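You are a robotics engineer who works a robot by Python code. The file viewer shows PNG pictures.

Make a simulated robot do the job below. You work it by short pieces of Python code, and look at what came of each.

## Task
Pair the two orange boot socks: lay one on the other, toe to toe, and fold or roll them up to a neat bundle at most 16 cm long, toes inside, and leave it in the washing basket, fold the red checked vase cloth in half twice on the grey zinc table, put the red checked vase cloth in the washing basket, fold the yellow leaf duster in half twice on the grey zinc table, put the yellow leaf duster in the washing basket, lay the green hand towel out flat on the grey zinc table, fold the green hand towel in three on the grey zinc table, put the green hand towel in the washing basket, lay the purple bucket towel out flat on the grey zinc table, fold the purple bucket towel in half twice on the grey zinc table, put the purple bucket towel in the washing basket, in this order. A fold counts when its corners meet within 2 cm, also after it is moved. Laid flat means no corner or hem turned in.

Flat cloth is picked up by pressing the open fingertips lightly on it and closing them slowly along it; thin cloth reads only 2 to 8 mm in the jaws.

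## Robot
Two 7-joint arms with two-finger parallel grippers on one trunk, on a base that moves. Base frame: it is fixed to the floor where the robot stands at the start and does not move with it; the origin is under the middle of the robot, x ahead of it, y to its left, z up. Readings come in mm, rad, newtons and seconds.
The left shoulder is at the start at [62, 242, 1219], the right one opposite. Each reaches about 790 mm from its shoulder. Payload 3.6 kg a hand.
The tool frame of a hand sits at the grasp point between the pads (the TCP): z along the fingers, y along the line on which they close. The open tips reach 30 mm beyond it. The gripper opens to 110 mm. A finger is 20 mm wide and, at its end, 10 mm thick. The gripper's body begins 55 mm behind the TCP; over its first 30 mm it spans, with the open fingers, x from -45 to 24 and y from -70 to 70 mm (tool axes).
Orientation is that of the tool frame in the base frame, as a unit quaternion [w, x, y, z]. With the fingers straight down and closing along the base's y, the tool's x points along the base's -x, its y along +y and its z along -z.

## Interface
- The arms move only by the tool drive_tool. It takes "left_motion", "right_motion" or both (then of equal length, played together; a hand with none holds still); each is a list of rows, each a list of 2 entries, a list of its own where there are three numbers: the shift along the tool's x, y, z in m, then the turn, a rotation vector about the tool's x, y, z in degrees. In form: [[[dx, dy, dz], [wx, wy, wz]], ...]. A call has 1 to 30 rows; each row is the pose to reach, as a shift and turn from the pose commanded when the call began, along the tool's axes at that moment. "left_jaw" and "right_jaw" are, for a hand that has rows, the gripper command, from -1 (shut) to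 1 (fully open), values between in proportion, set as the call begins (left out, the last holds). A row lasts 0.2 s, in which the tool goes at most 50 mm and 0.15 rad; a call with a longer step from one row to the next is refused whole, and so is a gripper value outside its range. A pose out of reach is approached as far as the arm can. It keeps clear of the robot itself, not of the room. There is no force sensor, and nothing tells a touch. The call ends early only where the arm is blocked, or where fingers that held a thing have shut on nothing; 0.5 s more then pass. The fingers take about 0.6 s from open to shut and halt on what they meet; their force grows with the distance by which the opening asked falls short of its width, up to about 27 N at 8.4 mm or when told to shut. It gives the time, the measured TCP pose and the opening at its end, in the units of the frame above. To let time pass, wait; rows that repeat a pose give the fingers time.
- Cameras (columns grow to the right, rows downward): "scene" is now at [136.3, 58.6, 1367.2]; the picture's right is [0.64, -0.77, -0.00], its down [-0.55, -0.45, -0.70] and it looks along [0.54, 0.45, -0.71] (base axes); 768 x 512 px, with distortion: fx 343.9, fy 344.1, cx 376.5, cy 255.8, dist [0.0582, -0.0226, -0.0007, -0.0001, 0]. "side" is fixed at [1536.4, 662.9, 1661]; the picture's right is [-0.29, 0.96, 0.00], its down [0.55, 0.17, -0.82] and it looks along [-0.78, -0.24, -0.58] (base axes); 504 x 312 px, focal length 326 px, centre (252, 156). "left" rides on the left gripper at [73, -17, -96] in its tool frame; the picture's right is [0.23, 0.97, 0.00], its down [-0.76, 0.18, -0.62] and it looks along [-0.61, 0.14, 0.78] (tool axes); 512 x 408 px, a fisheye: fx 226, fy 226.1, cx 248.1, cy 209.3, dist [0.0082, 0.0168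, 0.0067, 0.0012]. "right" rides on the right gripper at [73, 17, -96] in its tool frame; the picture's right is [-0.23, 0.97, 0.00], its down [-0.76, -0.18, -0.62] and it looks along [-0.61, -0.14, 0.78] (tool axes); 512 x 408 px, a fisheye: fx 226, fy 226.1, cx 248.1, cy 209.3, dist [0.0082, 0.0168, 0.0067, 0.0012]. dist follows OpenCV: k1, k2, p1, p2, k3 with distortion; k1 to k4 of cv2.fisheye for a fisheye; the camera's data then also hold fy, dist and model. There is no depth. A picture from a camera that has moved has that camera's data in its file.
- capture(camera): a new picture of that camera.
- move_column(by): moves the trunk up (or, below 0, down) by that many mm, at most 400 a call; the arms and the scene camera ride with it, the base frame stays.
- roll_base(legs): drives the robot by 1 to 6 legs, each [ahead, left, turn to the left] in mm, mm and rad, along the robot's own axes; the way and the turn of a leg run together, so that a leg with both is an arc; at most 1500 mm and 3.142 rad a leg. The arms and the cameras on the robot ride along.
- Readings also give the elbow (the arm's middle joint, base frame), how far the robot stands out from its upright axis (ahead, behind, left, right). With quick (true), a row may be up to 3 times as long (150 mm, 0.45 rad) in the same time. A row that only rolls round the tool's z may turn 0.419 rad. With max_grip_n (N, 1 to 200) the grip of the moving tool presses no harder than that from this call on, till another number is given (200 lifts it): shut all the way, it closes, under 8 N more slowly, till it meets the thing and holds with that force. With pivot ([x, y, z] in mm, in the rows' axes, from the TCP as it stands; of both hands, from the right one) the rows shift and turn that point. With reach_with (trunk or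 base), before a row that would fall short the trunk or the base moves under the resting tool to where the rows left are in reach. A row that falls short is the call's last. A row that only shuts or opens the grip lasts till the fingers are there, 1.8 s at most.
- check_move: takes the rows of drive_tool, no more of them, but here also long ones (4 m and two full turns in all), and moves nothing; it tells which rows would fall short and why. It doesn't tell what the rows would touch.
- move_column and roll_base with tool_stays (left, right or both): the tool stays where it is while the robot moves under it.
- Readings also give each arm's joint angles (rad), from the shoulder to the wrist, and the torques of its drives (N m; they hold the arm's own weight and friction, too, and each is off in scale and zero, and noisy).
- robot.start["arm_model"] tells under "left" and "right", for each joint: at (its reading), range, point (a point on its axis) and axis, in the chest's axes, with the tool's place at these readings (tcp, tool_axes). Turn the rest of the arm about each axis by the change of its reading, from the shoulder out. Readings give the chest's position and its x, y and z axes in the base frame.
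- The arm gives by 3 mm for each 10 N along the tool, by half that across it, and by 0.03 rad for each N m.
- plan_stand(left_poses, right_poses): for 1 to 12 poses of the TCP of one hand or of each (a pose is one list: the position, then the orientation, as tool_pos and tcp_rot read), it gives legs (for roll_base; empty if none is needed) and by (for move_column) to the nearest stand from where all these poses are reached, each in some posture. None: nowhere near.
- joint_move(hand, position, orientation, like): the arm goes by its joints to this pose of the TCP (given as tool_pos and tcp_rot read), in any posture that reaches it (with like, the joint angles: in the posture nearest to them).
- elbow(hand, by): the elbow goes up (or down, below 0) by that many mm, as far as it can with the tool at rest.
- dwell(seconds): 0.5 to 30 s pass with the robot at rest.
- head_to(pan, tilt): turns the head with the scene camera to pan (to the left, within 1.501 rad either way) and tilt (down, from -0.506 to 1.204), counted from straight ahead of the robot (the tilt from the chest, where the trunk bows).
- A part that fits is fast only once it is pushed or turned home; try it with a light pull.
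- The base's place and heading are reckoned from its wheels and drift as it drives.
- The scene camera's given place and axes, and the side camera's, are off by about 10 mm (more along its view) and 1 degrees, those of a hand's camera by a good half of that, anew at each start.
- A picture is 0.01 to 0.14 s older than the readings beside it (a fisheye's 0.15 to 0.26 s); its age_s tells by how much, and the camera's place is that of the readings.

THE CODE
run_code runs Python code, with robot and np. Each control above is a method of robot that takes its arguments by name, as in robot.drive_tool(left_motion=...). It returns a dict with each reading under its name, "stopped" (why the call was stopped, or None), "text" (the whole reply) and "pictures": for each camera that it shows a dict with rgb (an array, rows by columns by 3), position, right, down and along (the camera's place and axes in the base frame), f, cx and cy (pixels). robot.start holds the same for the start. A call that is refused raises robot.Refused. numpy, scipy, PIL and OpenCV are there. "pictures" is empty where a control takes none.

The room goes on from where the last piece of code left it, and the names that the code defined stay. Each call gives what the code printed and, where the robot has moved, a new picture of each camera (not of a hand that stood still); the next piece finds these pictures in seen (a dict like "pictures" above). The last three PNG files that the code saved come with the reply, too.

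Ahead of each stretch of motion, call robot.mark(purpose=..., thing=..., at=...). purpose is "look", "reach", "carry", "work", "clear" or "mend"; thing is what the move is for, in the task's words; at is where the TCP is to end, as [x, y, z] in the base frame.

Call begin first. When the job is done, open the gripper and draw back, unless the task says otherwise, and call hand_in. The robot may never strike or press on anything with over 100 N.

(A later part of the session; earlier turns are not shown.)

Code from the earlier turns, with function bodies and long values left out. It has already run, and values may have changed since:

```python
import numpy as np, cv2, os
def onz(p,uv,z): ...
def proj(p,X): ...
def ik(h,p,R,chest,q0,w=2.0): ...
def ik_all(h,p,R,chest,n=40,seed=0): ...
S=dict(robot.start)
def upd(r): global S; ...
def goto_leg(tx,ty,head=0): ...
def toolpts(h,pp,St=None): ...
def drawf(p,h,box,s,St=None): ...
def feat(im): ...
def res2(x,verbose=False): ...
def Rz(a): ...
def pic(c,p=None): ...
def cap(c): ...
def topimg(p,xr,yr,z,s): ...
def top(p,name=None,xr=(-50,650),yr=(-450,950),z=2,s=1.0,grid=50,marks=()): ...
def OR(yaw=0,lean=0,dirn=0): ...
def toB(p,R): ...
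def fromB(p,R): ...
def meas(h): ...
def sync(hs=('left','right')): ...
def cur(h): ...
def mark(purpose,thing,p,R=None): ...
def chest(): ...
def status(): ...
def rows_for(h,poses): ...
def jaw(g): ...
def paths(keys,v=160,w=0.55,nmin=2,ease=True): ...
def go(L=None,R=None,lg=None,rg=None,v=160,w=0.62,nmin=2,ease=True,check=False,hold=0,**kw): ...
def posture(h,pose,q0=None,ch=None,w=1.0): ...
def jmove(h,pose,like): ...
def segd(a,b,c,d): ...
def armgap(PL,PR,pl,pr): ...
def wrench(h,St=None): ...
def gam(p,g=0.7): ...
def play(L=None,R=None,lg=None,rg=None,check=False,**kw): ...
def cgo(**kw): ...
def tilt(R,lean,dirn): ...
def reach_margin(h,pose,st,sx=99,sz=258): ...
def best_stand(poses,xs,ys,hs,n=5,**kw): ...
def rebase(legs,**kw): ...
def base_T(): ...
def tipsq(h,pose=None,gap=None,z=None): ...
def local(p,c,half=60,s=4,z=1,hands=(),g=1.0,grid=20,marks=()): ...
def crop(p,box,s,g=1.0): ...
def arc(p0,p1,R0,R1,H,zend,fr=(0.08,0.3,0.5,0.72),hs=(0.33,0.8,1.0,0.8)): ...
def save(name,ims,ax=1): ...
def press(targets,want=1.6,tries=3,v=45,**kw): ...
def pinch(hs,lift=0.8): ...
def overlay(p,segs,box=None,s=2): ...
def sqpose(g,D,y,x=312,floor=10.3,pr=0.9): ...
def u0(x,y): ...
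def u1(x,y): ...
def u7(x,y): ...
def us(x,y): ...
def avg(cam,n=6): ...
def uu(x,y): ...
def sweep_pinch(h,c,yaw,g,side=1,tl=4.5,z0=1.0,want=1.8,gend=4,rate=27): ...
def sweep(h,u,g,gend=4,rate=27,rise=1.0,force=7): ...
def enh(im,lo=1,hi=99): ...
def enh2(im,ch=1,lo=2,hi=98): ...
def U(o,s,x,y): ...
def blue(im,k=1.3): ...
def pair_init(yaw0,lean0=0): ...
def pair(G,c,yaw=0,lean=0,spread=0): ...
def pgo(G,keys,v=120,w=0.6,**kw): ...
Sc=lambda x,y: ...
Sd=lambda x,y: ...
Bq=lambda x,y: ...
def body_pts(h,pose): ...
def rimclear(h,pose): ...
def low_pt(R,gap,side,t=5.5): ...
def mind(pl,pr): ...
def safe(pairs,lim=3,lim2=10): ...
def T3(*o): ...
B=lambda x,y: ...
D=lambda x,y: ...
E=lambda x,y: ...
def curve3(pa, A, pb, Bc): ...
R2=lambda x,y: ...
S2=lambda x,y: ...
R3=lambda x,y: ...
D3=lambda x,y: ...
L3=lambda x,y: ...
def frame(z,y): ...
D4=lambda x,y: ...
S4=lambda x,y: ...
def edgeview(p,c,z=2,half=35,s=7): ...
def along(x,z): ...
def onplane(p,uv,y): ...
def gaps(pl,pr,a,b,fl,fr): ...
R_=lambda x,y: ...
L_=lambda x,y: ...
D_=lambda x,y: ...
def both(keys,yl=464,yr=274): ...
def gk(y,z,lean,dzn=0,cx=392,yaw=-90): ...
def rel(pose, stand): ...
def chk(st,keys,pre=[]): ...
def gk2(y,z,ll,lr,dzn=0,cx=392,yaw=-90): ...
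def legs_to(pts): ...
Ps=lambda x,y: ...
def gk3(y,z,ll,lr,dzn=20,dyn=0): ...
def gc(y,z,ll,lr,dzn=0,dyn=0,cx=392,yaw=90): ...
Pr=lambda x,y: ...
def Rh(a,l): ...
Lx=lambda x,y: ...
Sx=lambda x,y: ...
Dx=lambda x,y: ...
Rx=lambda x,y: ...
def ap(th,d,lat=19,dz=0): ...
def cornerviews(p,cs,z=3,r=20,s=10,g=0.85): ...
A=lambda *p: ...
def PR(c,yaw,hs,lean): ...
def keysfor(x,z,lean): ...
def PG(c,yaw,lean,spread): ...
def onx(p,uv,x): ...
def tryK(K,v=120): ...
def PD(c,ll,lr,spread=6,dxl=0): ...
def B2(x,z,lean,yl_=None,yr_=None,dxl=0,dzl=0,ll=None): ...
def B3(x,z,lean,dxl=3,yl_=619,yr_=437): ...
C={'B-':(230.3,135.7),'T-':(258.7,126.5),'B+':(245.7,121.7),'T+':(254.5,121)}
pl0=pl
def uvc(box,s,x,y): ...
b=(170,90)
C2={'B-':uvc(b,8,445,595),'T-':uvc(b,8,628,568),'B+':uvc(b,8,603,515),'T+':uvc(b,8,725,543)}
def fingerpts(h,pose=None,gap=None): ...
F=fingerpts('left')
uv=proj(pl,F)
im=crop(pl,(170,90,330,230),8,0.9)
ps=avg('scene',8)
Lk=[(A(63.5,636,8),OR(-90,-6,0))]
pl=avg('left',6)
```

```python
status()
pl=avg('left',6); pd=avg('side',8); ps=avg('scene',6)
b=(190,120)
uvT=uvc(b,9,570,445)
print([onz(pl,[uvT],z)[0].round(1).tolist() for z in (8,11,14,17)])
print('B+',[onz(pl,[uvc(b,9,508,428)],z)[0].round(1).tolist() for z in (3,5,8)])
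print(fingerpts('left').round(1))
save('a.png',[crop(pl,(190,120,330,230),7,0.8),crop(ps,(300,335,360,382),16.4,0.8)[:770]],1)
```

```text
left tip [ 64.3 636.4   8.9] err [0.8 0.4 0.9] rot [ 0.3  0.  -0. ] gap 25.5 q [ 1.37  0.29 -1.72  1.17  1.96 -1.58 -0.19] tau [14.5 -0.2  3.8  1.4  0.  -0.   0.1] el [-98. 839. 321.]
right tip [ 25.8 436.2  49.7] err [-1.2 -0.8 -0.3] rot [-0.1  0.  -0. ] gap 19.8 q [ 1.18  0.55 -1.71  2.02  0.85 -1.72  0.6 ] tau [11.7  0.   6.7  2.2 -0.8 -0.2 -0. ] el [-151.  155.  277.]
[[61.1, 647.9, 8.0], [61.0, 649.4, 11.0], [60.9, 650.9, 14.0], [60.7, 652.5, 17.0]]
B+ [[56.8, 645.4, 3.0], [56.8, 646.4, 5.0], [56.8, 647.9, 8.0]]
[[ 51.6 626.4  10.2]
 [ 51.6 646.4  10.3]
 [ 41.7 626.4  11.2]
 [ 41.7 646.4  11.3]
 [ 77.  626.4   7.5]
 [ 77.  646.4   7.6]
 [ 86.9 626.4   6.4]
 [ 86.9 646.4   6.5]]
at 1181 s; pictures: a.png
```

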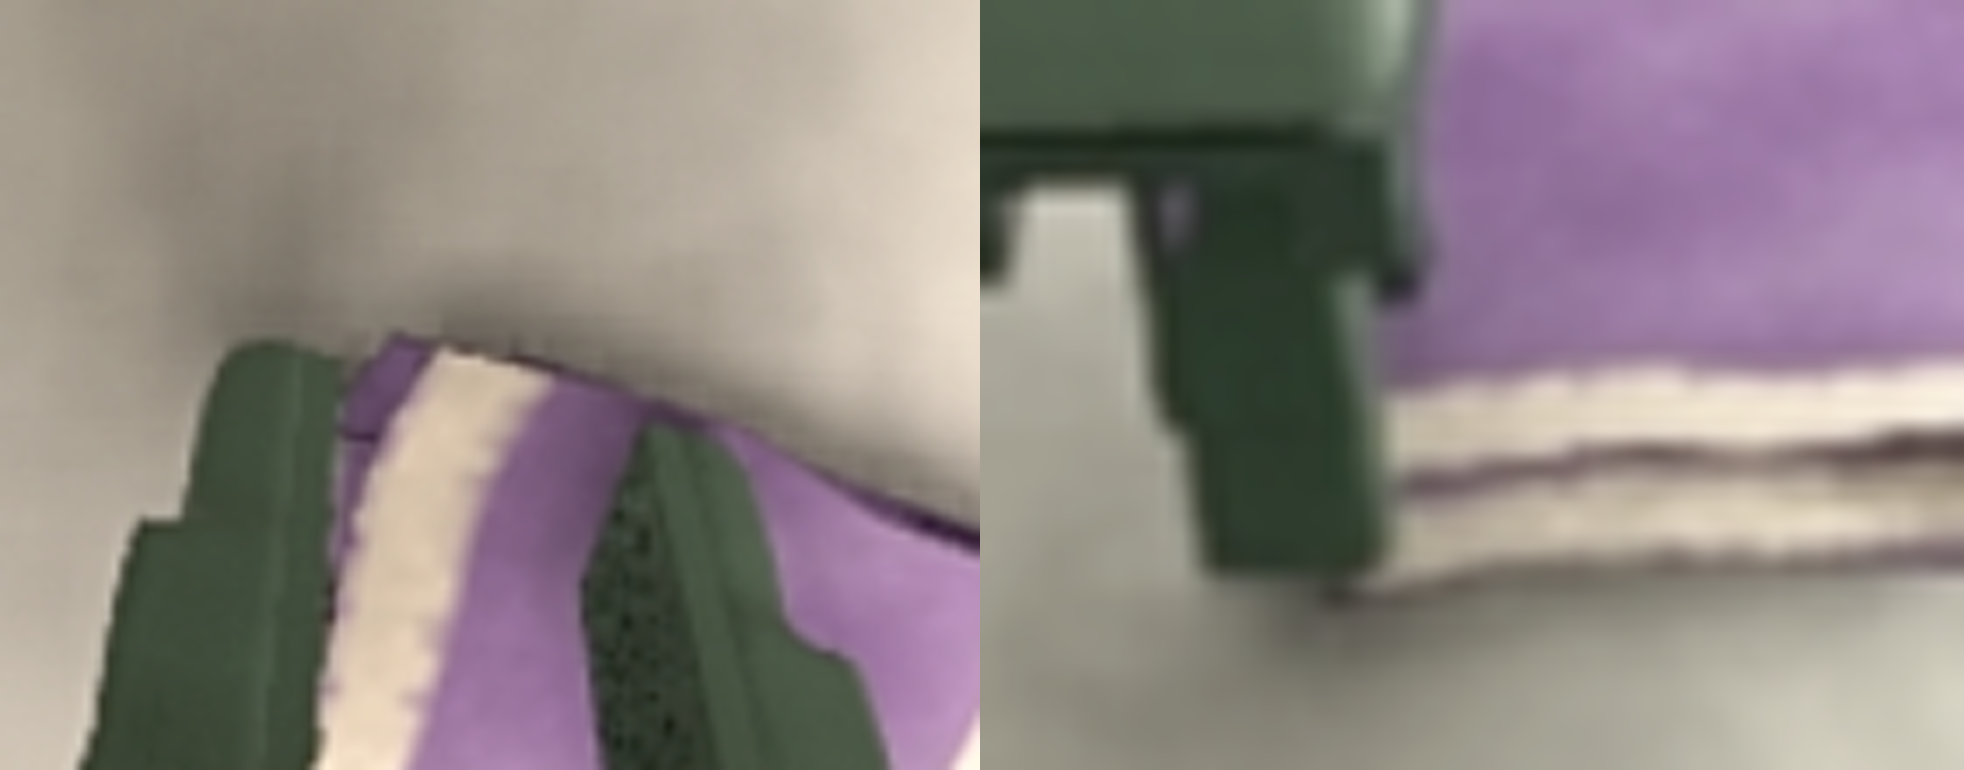

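```python
R0=OR(-90,-2,0)
mark('mend','purple bucket towel',A(70,636,6.3),R0)
go(L=[(A(63.8,636,6.2),R0)],v=20,w=0.25)
print(meas('left')[0].round(1),fingerpts('left')[[0,4]].round(1))
play(L=[(A(67,636,6.2),R0),(A(70,636,6.3),R0)],lg=13,max_grip_n=7)
status()
pl=avg('left',6)
save('a.png',[crop(pl,(190,120,330,230),9,0.8)],1)
```

```text
[ 64.3 636.1   7.1] [[ 51.5 626.1   7.5]
 [ 77.1 626.1   6.6]]
left tip [ 70.4 636.5   7. ] err [0.4 0.5 0.7] rot [ 0.1 -0.2 -0.1] gap 14.8 q [ 1.39  0.31 -1.75  1.23  1.87 -1.5  -0.16] tau [13.6  0.2  4.   1.5 -0.1  0.2  0. ] el [-98. 845. 324.]
right tip [ 25.8 436.1  49.7] err [-1.2 -0.9 -0.3] rot [-0.1  0.  -0. ] gap 19.8 q [ 1.18  0.55 -1.71  2.03  0.85 -1.72  0.6 ] tau [11.9  0.5  6.8  2.5 -0.8 -0.2 -0.1] el [-151.  155.  277.]
at 1183 s; pictures: scene, left, side, a.png
```

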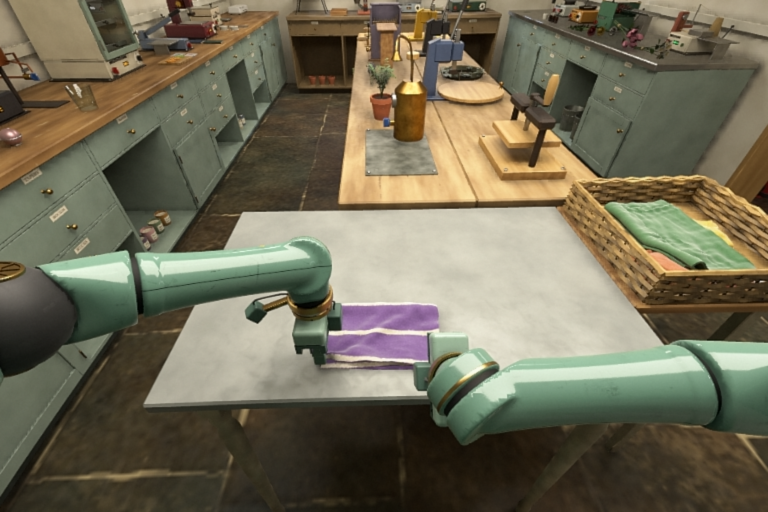

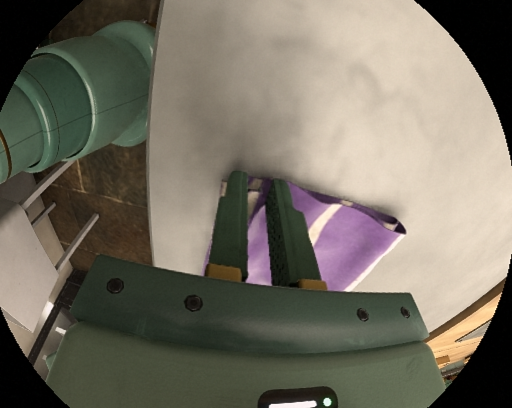

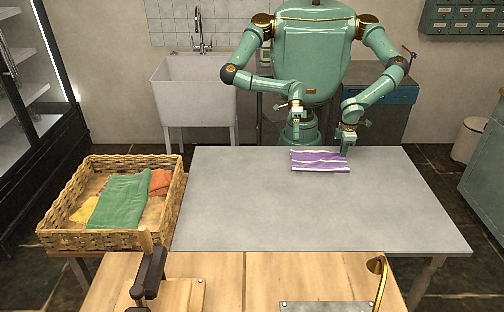

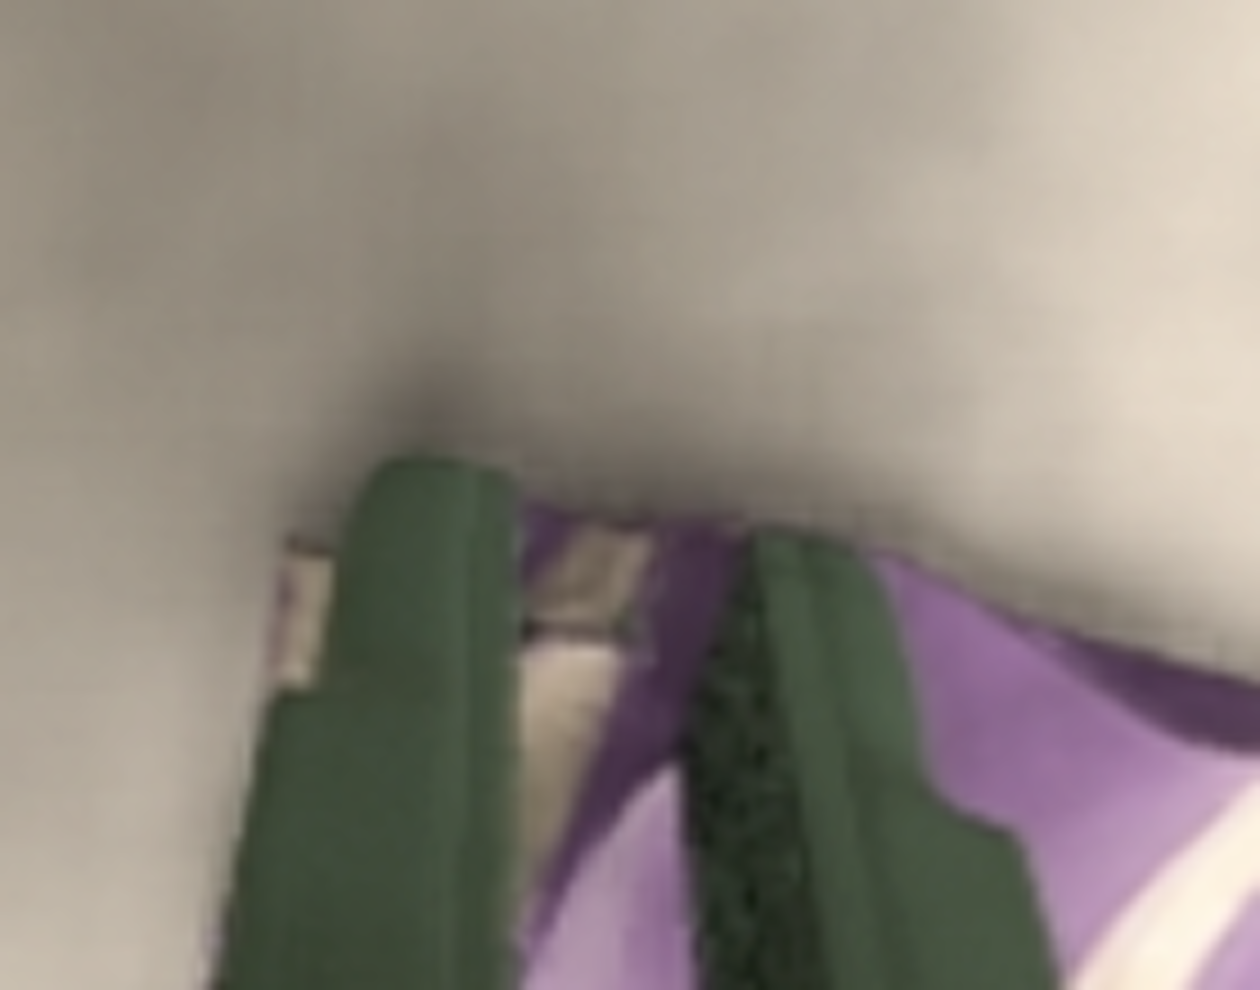

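```python
pl=avg('left',10); pd=avg('side',10); ps=avg('scene',10); pr=avg('right',6)
save('a.png',[crop(pl,(195,150,415,295),7,0.75)],1)
save('b.png',[crop(ps,(305,295,450,380),11,0.9)],1)
save('c.png',[crop(pd,(280,135,360,180),14,1.1)],1)
for n,q in {'strip':(285,540),'white':(630,645),'B+stripe':(575,528)}.items():
    print(n,[onz(pl,[uvc((190,120),9,*q)],z)[0].round(1).tolist() for z in (3,6,10,16)])
```

```text
strip [[50.5, 633.7, 3.0], [50.6, 635.5, 6.0], [50.8, 638.0, 10.0], [50.9, 641.7, 16.0]]
white [[76.4, 631.4, 3.0], [75.9, 633.3, 6.0], [75.1, 635.8, 10.0], [74.1, 639.6, 16.0]]
B+stripe [[70.1, 639.8, 3.0], [69.7, 641.5, 6.0], [69.2, 643.8, 10.0], [68.5, 647.2, 16.0]]
at 1183 s; pictures: a.png, b.png, c.png
```

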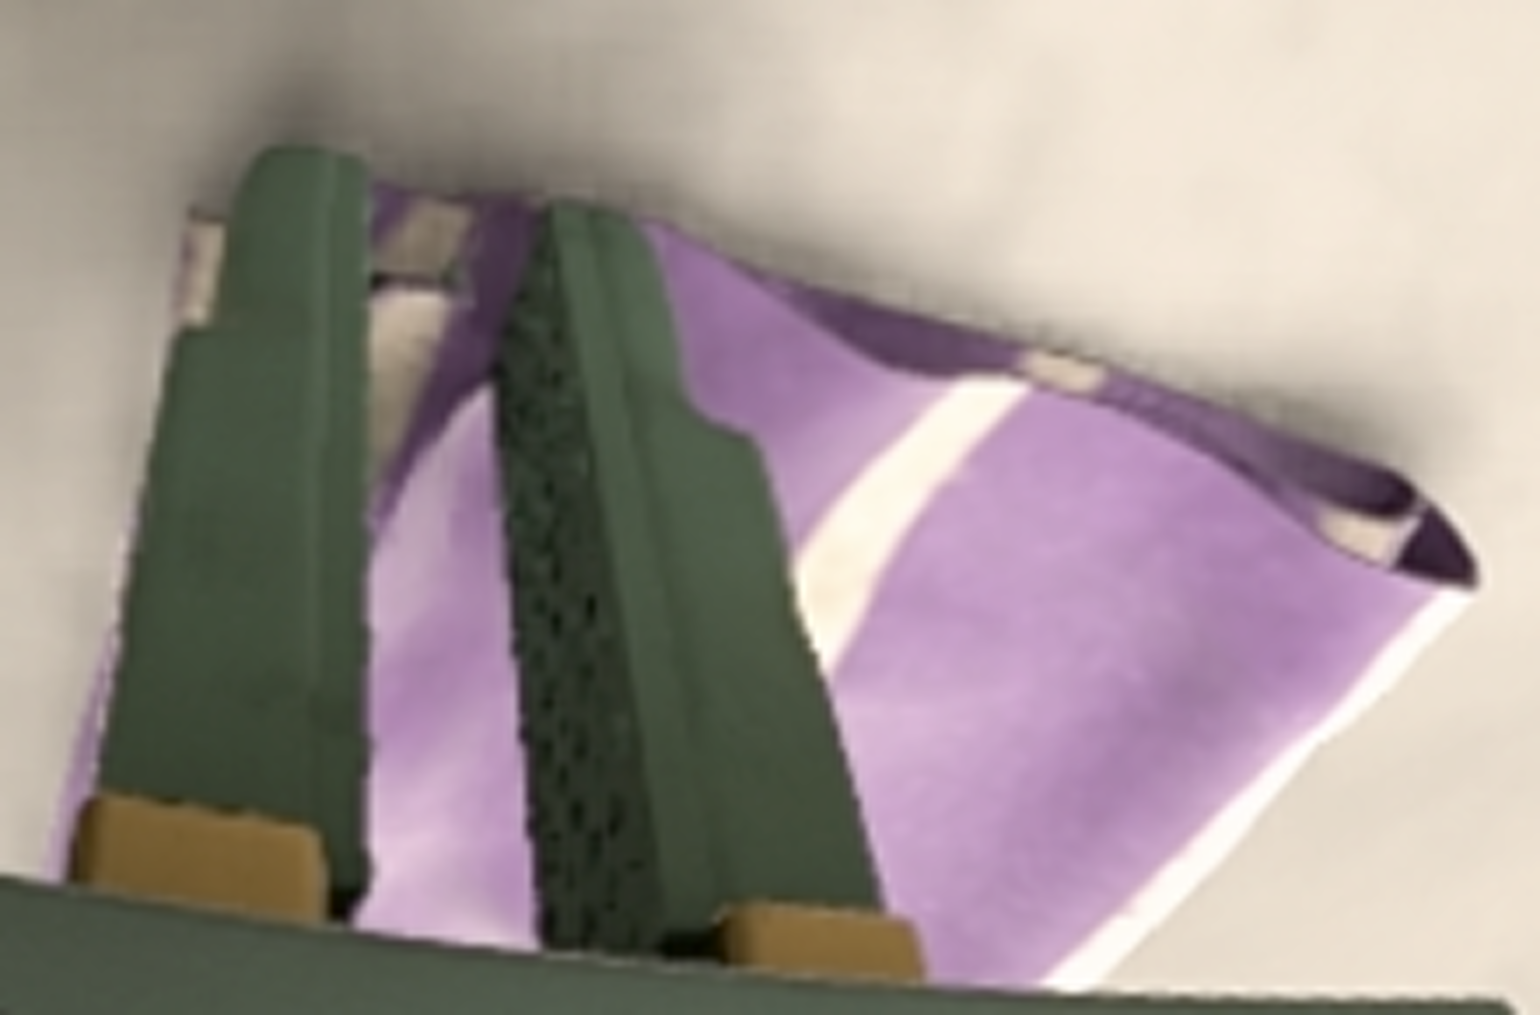

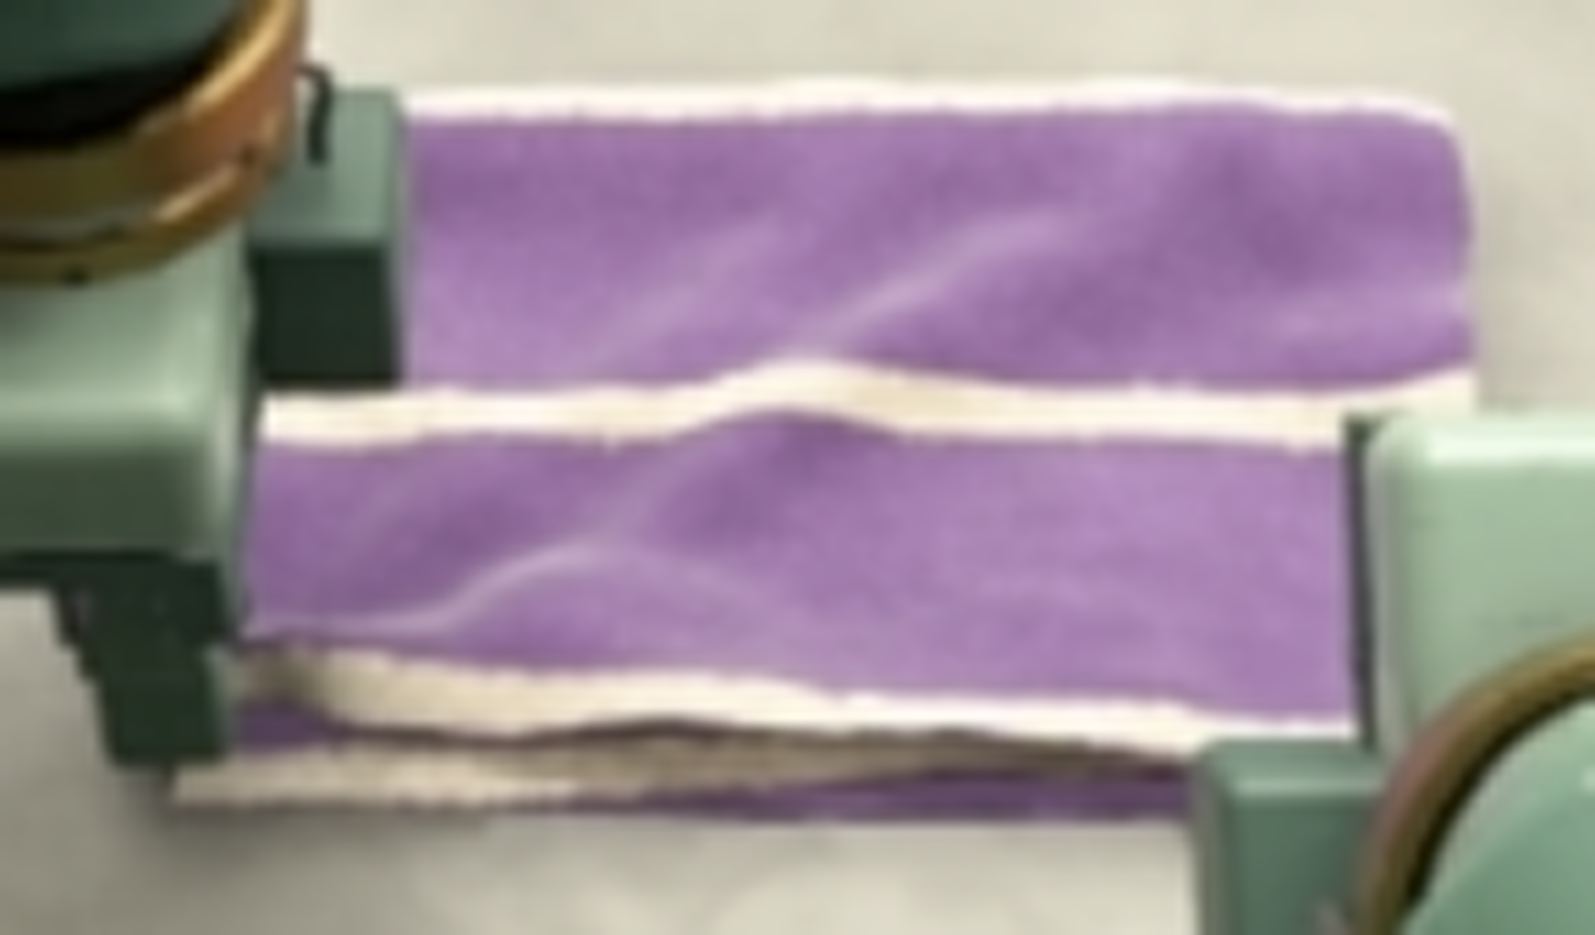

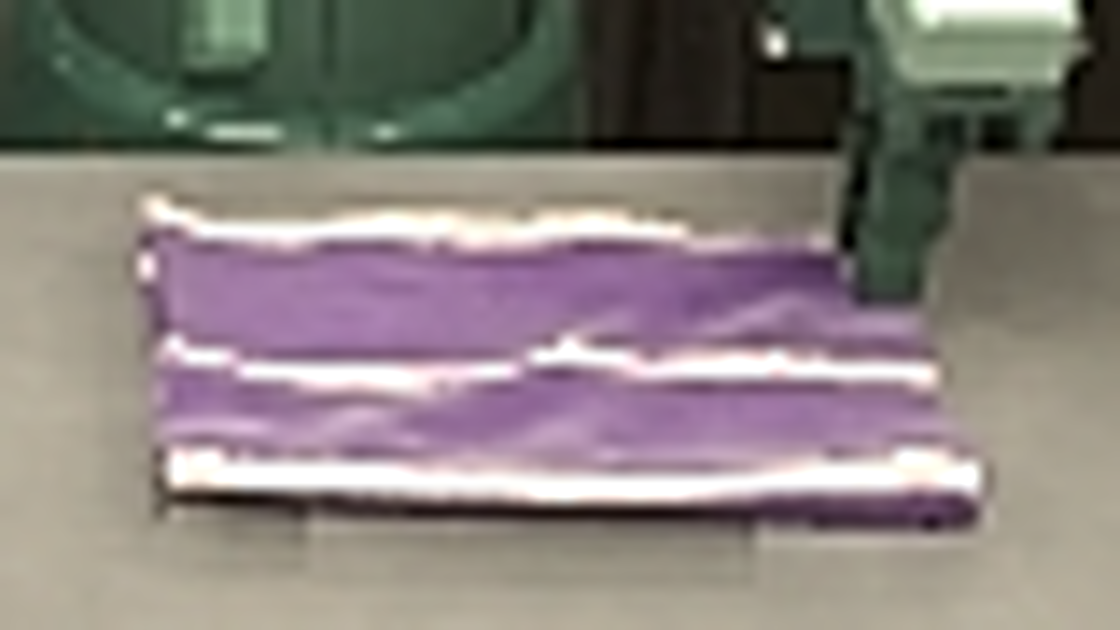

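```python
play(L=[(A(70,636,8.8),R0)])
status()
pl=avg('left',8); ps=avg('scene',8)
save('a.png',[crop(pl,(195,150,415,295),7,0.75)],1)
save('b.png',[crop(ps,(305,295,450,380),11,0.9)],1)
```

```text
left tip [ 70.6 636.3   8.6] err [ 0.6  0.3 -0.2] rot [ 0.1 -0.2 -0.1] gap 11.7 q [ 1.39  0.32 -1.75  1.24  1.87 -1.5  -0.16] tau [15.   0.2  4.2  1.1  0.  -0.   0. ] el [-97. 846. 325.]
right tip [ 25.9 436.2  49.6] err [-1.1 -0.8 -0.4] rot [-0.1  0.  -0. ] gap 19.8 q [ 1.18  0.55 -1.71  2.03  0.85 -1.72  0.6 ] tau [11.9  0.2  6.6  2.4 -0.8 -0.3 -0. ] el [-151.  155.  277.]
at 1183 s; pictures: scene, side, a.png, b.png
```

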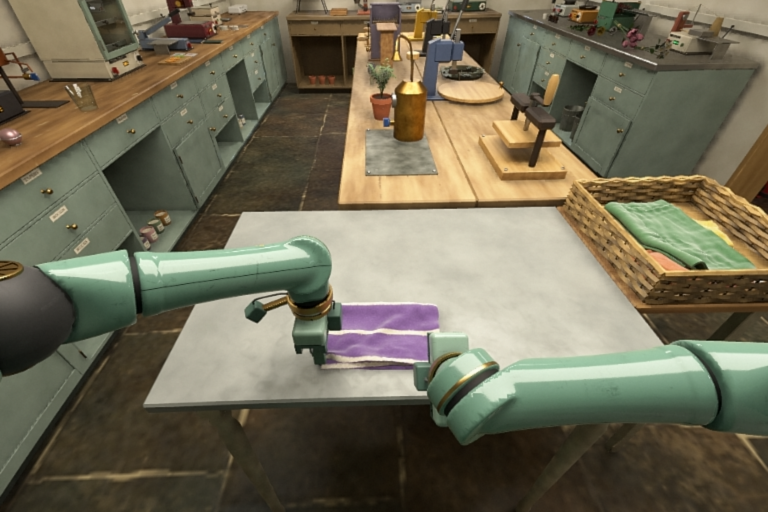

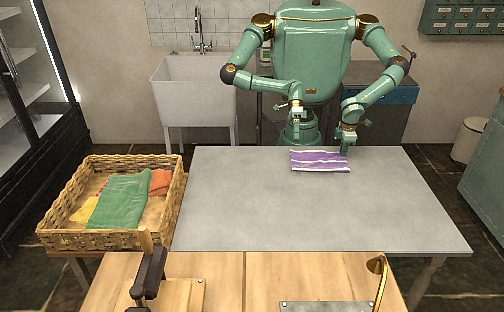

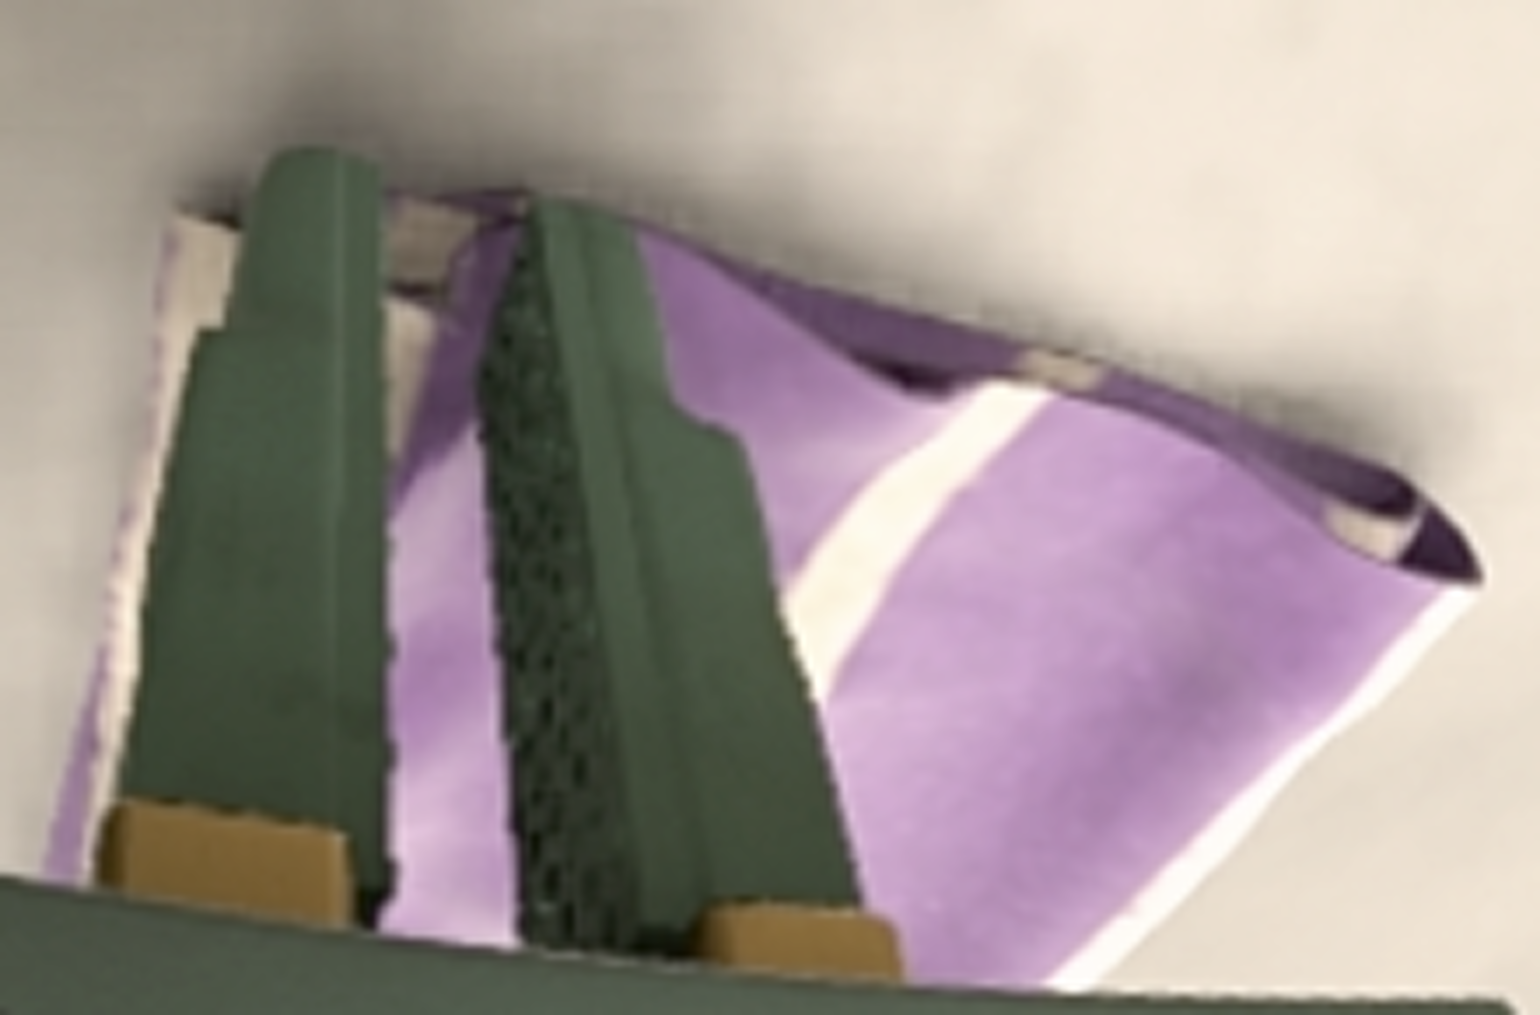

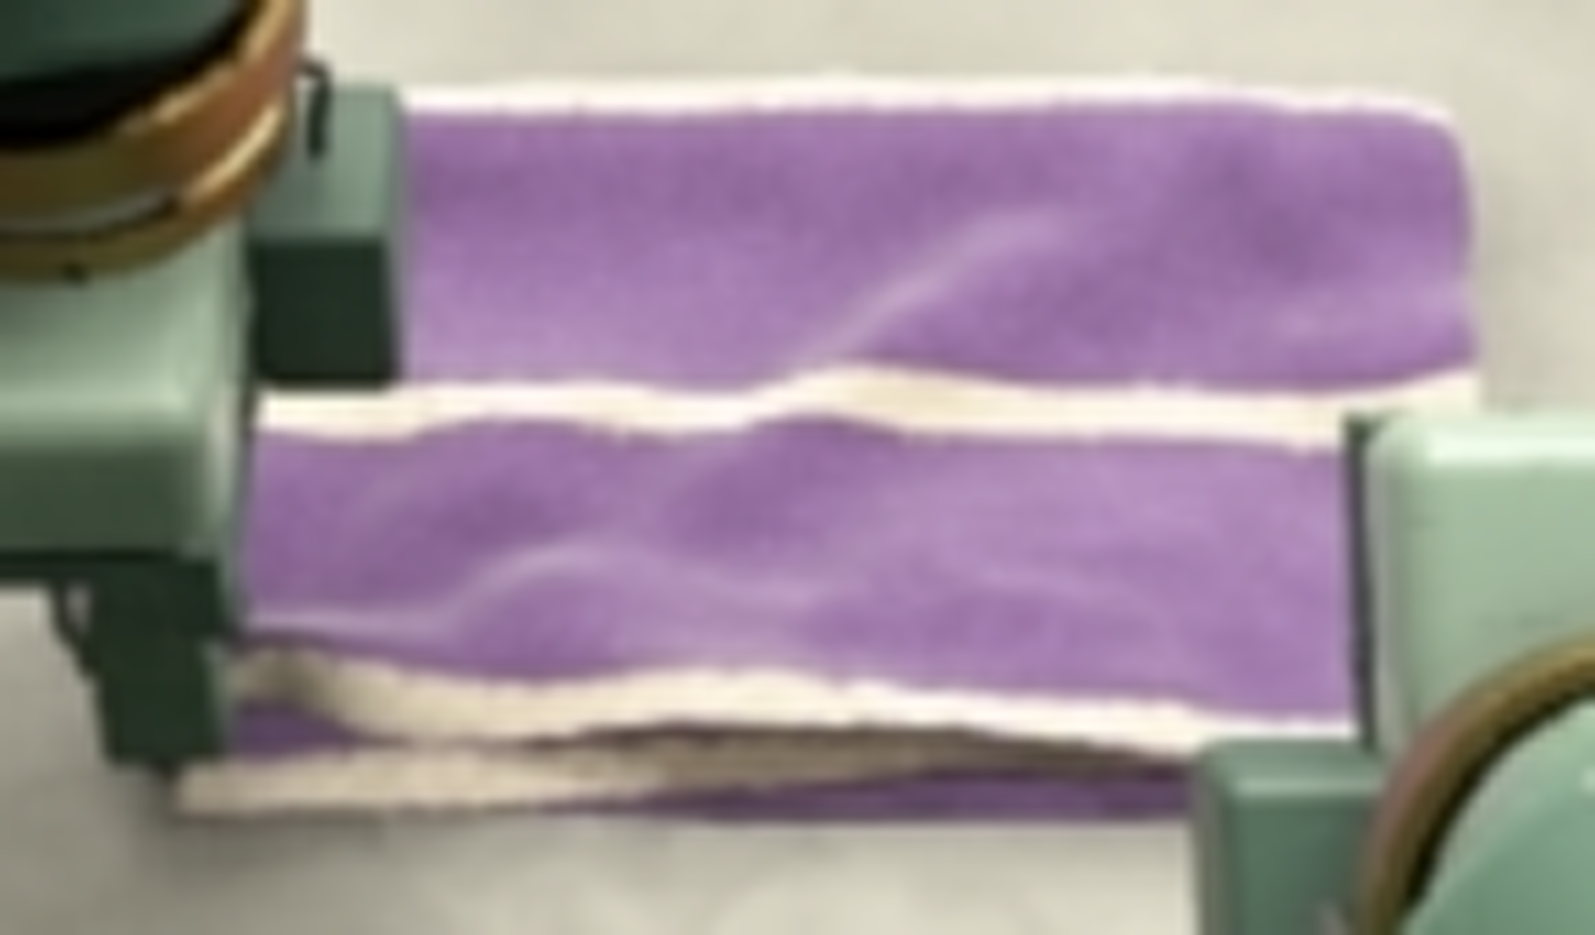

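```python
play(L=[(A(71,636,9.3),R0)],lg=0,max_grip_n=7)
print(S['left_finger_gap'])
play(L=[(A(71,636,10),R0)],lg=0,max_grip_n=22)
print(S['left_finger_gap'])
go(L=[(A(76,634,32),OR(-90,8,0))],v=50)
status()
pl=avg('left',8); ps=avg('scene',8)
save('a.png',[crop(pl,(185,120,405,265),7,0.75)],1)
save('b.png',[crop(ps,(305,295,450,380),11,0.9)],1)
```

```text
2.6
2.1
left tip [ 76.8 634.2  31.8] err [ 0.8  0.2 -0.2] rot [0.2 0.2 0.1] gap 2.1 q [ 1.44  0.39 -1.77  1.45  1.68 -1.44  0.  ] tau [14.6  0.9  4.6  1.8 -0.1 -0.   0. ] el [-99. 868. 340.]
right tip [ 26.  436.   49.5] err [-1.  -1.  -0.5] rot [-0.1  0.  -0. ] gap 19.8 q [ 1.18  0.55 -1.71  2.03  0.85 -1.72  0.6 ] tau [11.6 -0.3  6.6  2.2 -0.7 -0.3  0. ] el [-151.  155.  277.]
at 1186 s; pictures: scene, left, side, a.png, b.png
```

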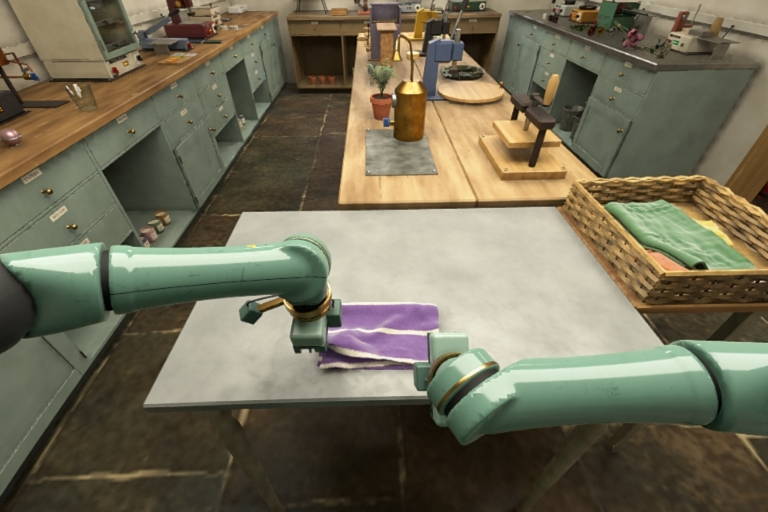

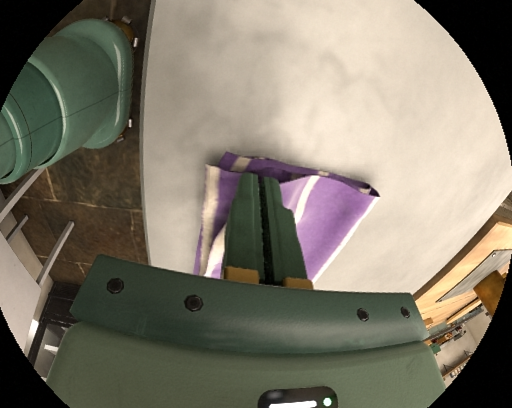

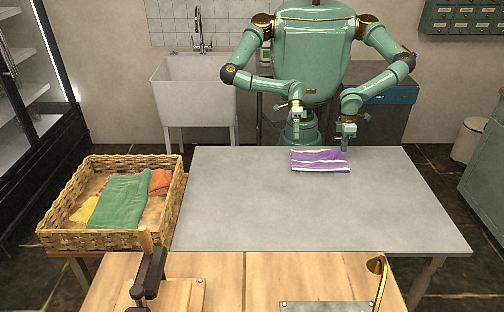

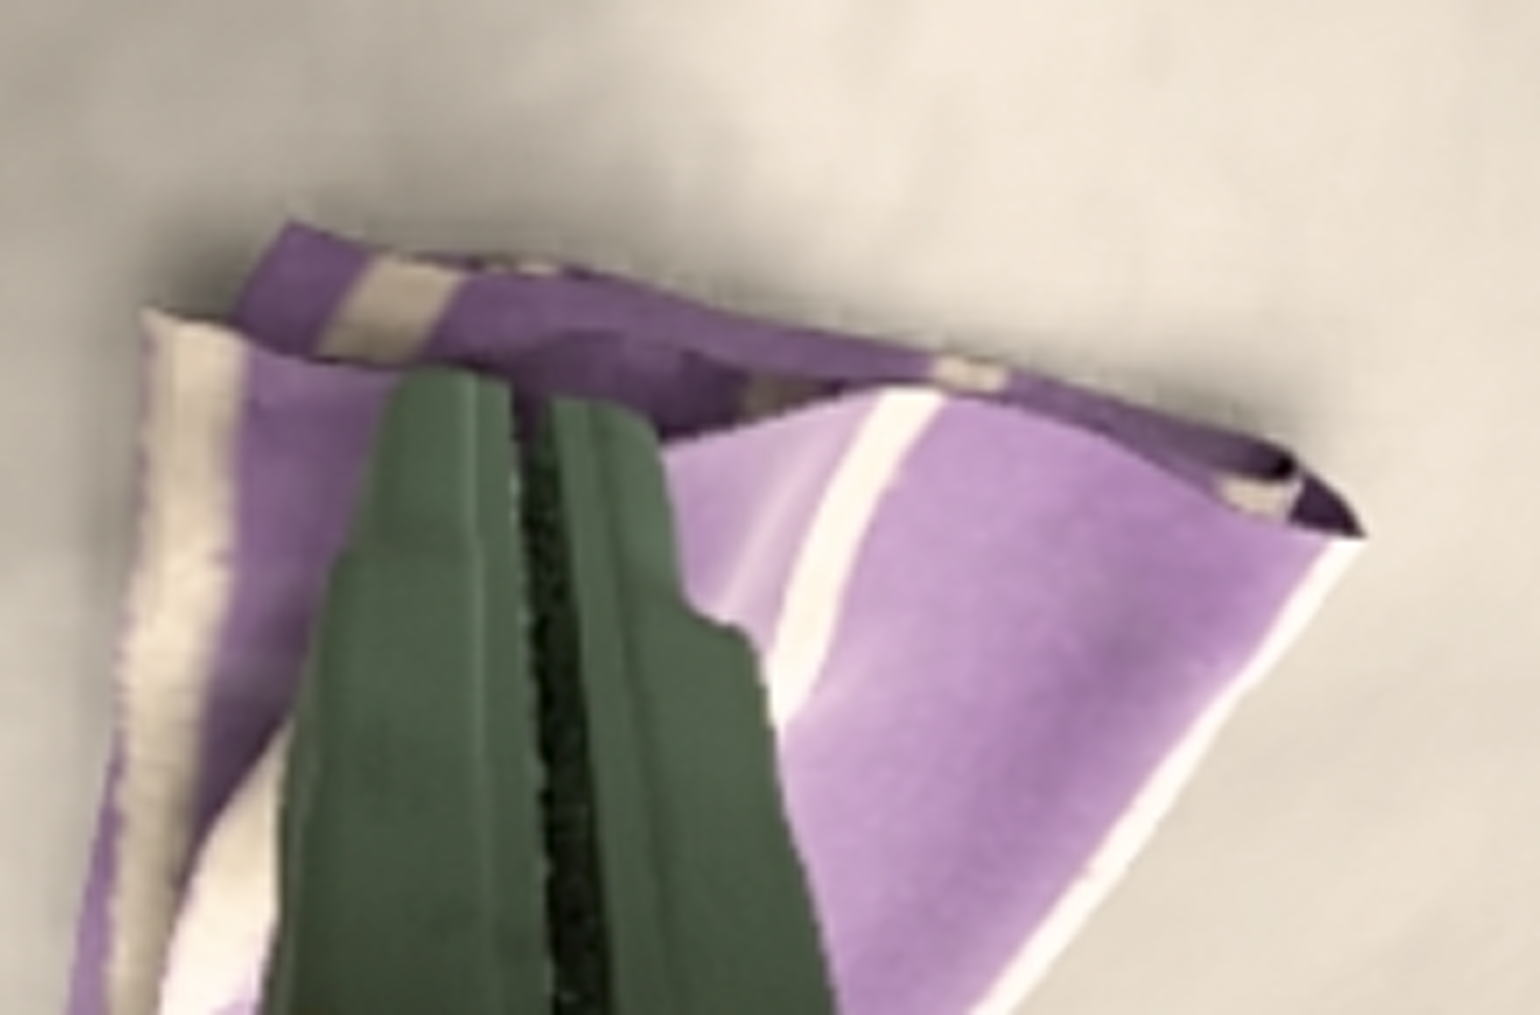

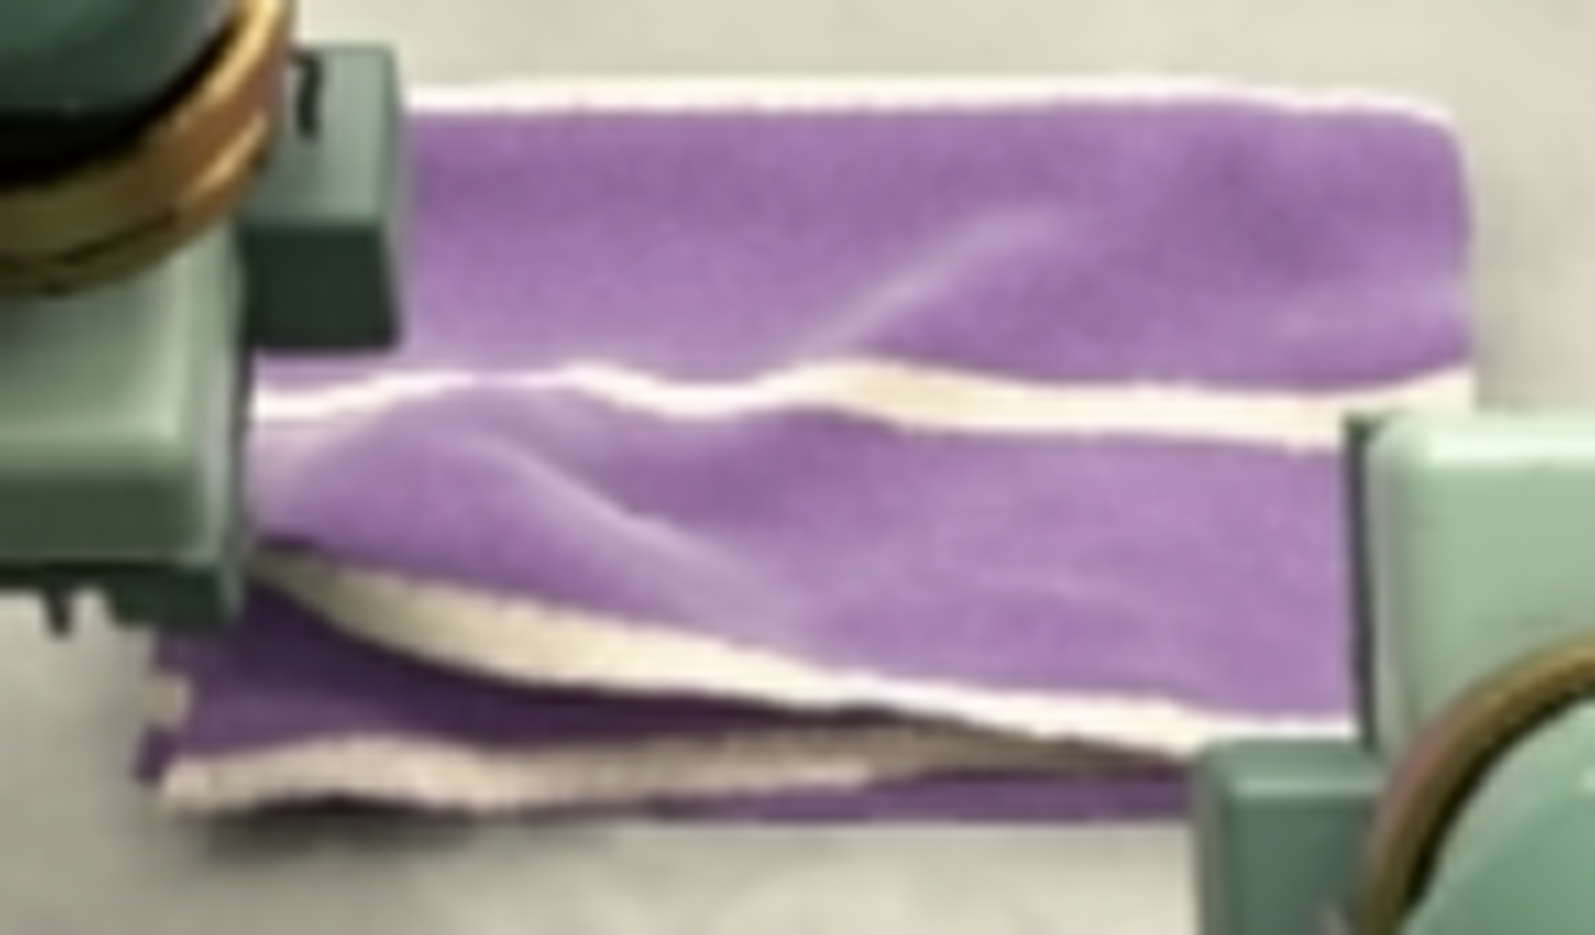

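```python
b=(185,120)
for n,q in {'B-':(140,305),'B+':(290,220),'B+stripe0':(380,258),'T+stripe0':(500,262),'T+stripe1':(565,268),'inner loop':(1297,470),'outer loop':(1365,537),'B+ mid stripe':(938,357),'T- mid stripe':(885,390),'B- mid stripe':(750,378)}.items():
    print(n,[onz(pl,[uvc(b,7,*q)],z)[0].round(1).tolist() for z in (3,6,10,16)])
pd=avg('side',8)
save('a.png',[top(pl,xr=(20,230),yr=(560,680),z=5,s=5,grid=10),top(ps,xr=(20,230),yr=(390,660),z=5,s=5,grid=10)[:, :1100]],1)
```

```text
B- [[46.1, 630.8, 3.0], [46.0, 632.4, 6.0], [45.8, 634.6, 10.0], [45.6, 637.8, 16.0]]
B+ [[59.5, 642.6, 3.0], [59.1, 643.9, 6.0], [58.5, 645.7, 10.0], [57.7, 648.4, 16.0]]
B+stripe0 [[69.2, 639.9, 3.0], [68.6, 641.3, 6.0], [67.8, 643.2, 10.0], [66.6, 646.0, 16.0]]
T+stripe0 [[81.5, 641.5, 3.0], [80.6, 642.9, 6.0], [79.5, 644.8, 10.0], [77.7, 647.5, 16.0]]
T+stripe1 [[88.4, 642.1, 3.0], [87.3, 643.5, 6.0], [86.0, 645.3, 10.0], [84.0, 648.0, 16.0]]
inner loop [[195.5, 635.1, 3.0], [192.3, 636.7, 6.0], [187.9, 638.7, 10.0], [181.4, 641.7, 16.0]]
outer loop [[215.5, 627.1, 3.0], [211.9, 628.8, 6.0], [207.0, 631.0, 10.0], [199.6, 634.4, 16.0]]
B+ mid stripe [[134.4, 639.9, 3.0], [132.4, 641.3, 6.0], [129.8, 643.2, 10.0], [125.8, 646.1, 16.0]]
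T- mid stripe [[129.6, 634.5, 3.0], [127.7, 636.0, 6.0], [125.2, 638.0, 10.0], [121.5, 641.1, 16.0]]
B- mid stripe [[112.8, 632.9, 3.0], [111.3, 634.5, 6.0], [109.3, 636.6, 10.0], [106.3, 639.7, 16.0]]
at 1186 s; pictures: a.png
```

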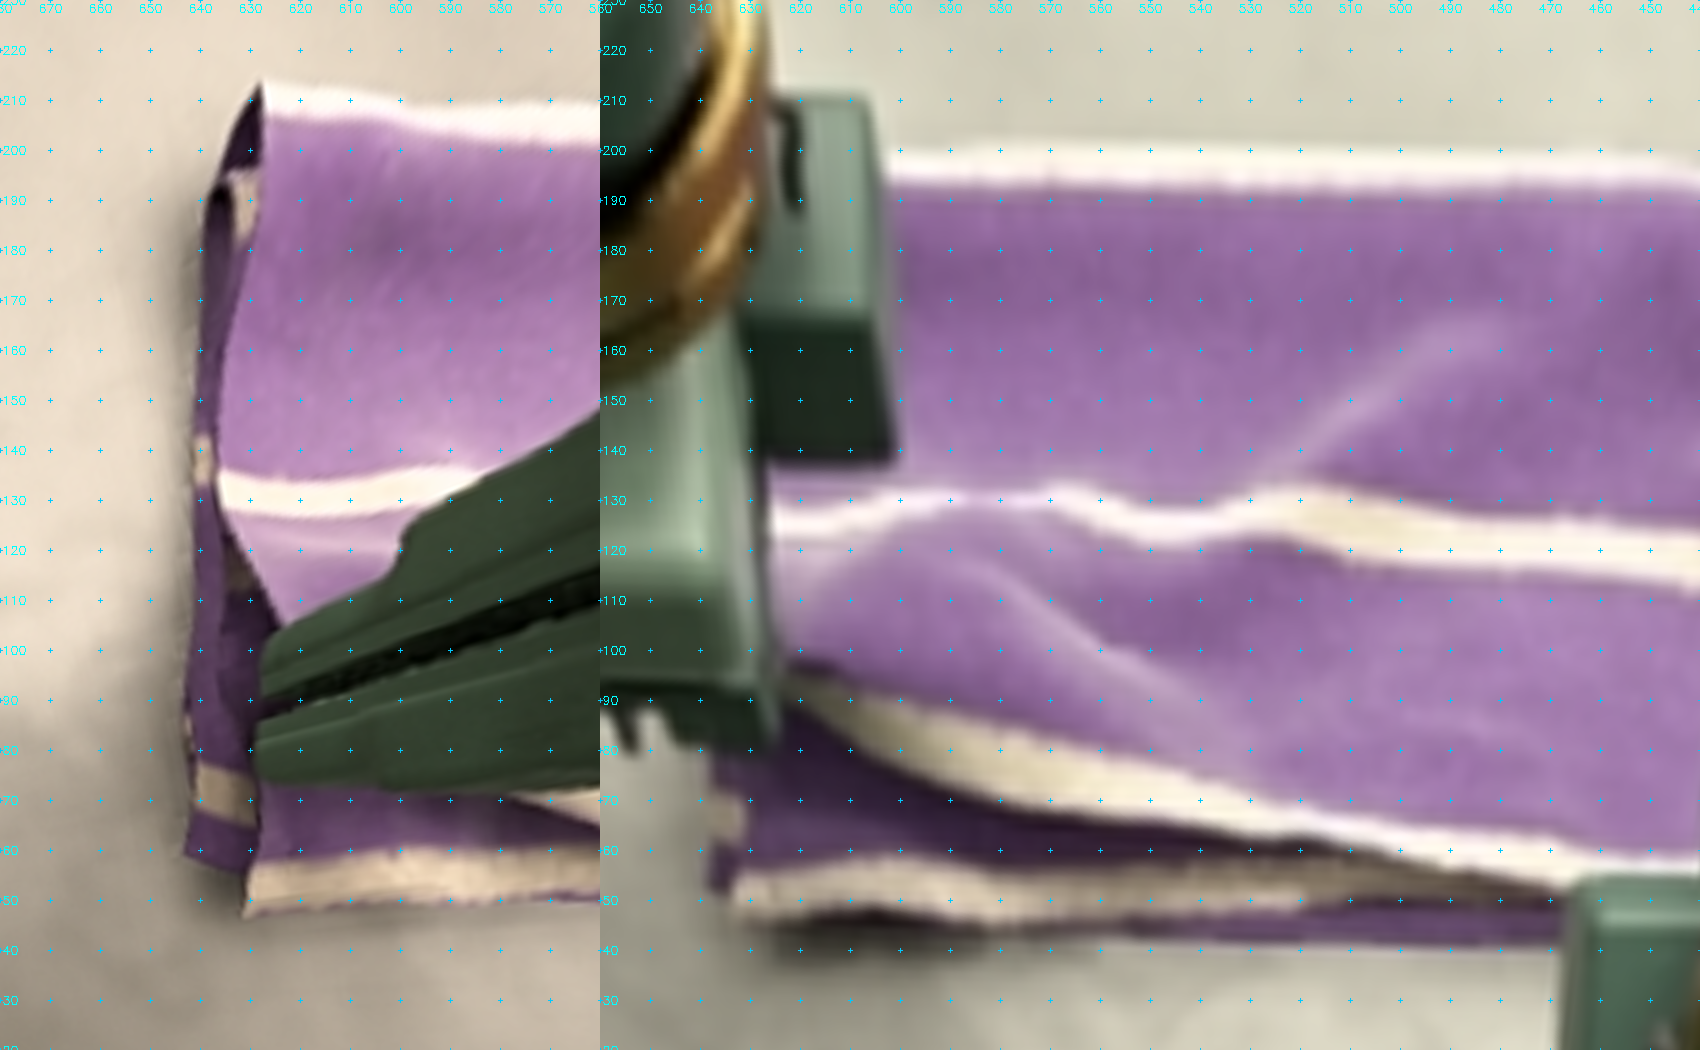

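```python
R1=OR(-90,8,0)
mark('mend','purple bucket towel',A(63,632,13),R1)
go(L=[(A(66,632,27),R1),(A(63,632,13),R1)],v=30)
pl=avg('left',6); ps=avg('scene',6)
save('a.png',[crop(pl,(185,130,415,275),6,0.75)],1)
save('b.png',[crop(ps,(305,295,450,380),9,0.9)],1)
status()
```

```text
left tip [ 63.9 632.6  12.8] err [ 0.9  0.6 -0.2] rot [0.2 0.2 0.1] gap 2.1 q [ 1.4   0.39 -1.79  1.47  1.63 -1.41  0.04] tau [14.   0.4  4.4  2.3 -0.2  0.1  0.2] el [-102.  869.  330.]
right tip [ 25.9 436.2  49.6] err [-1.1 -0.8 -0.4] rot [-0.1  0.  -0. ] gap 19.8 q [ 1.18  0.55 -1.71  2.03  0.85 -1.72  0.6 ] tau [11.7 -0.1  6.5  2.4 -0.8 -0.2 -0. ] el [-151.  155.  277.]
at 1188 s; pictures: scene, left, side, a.png, b.png
```

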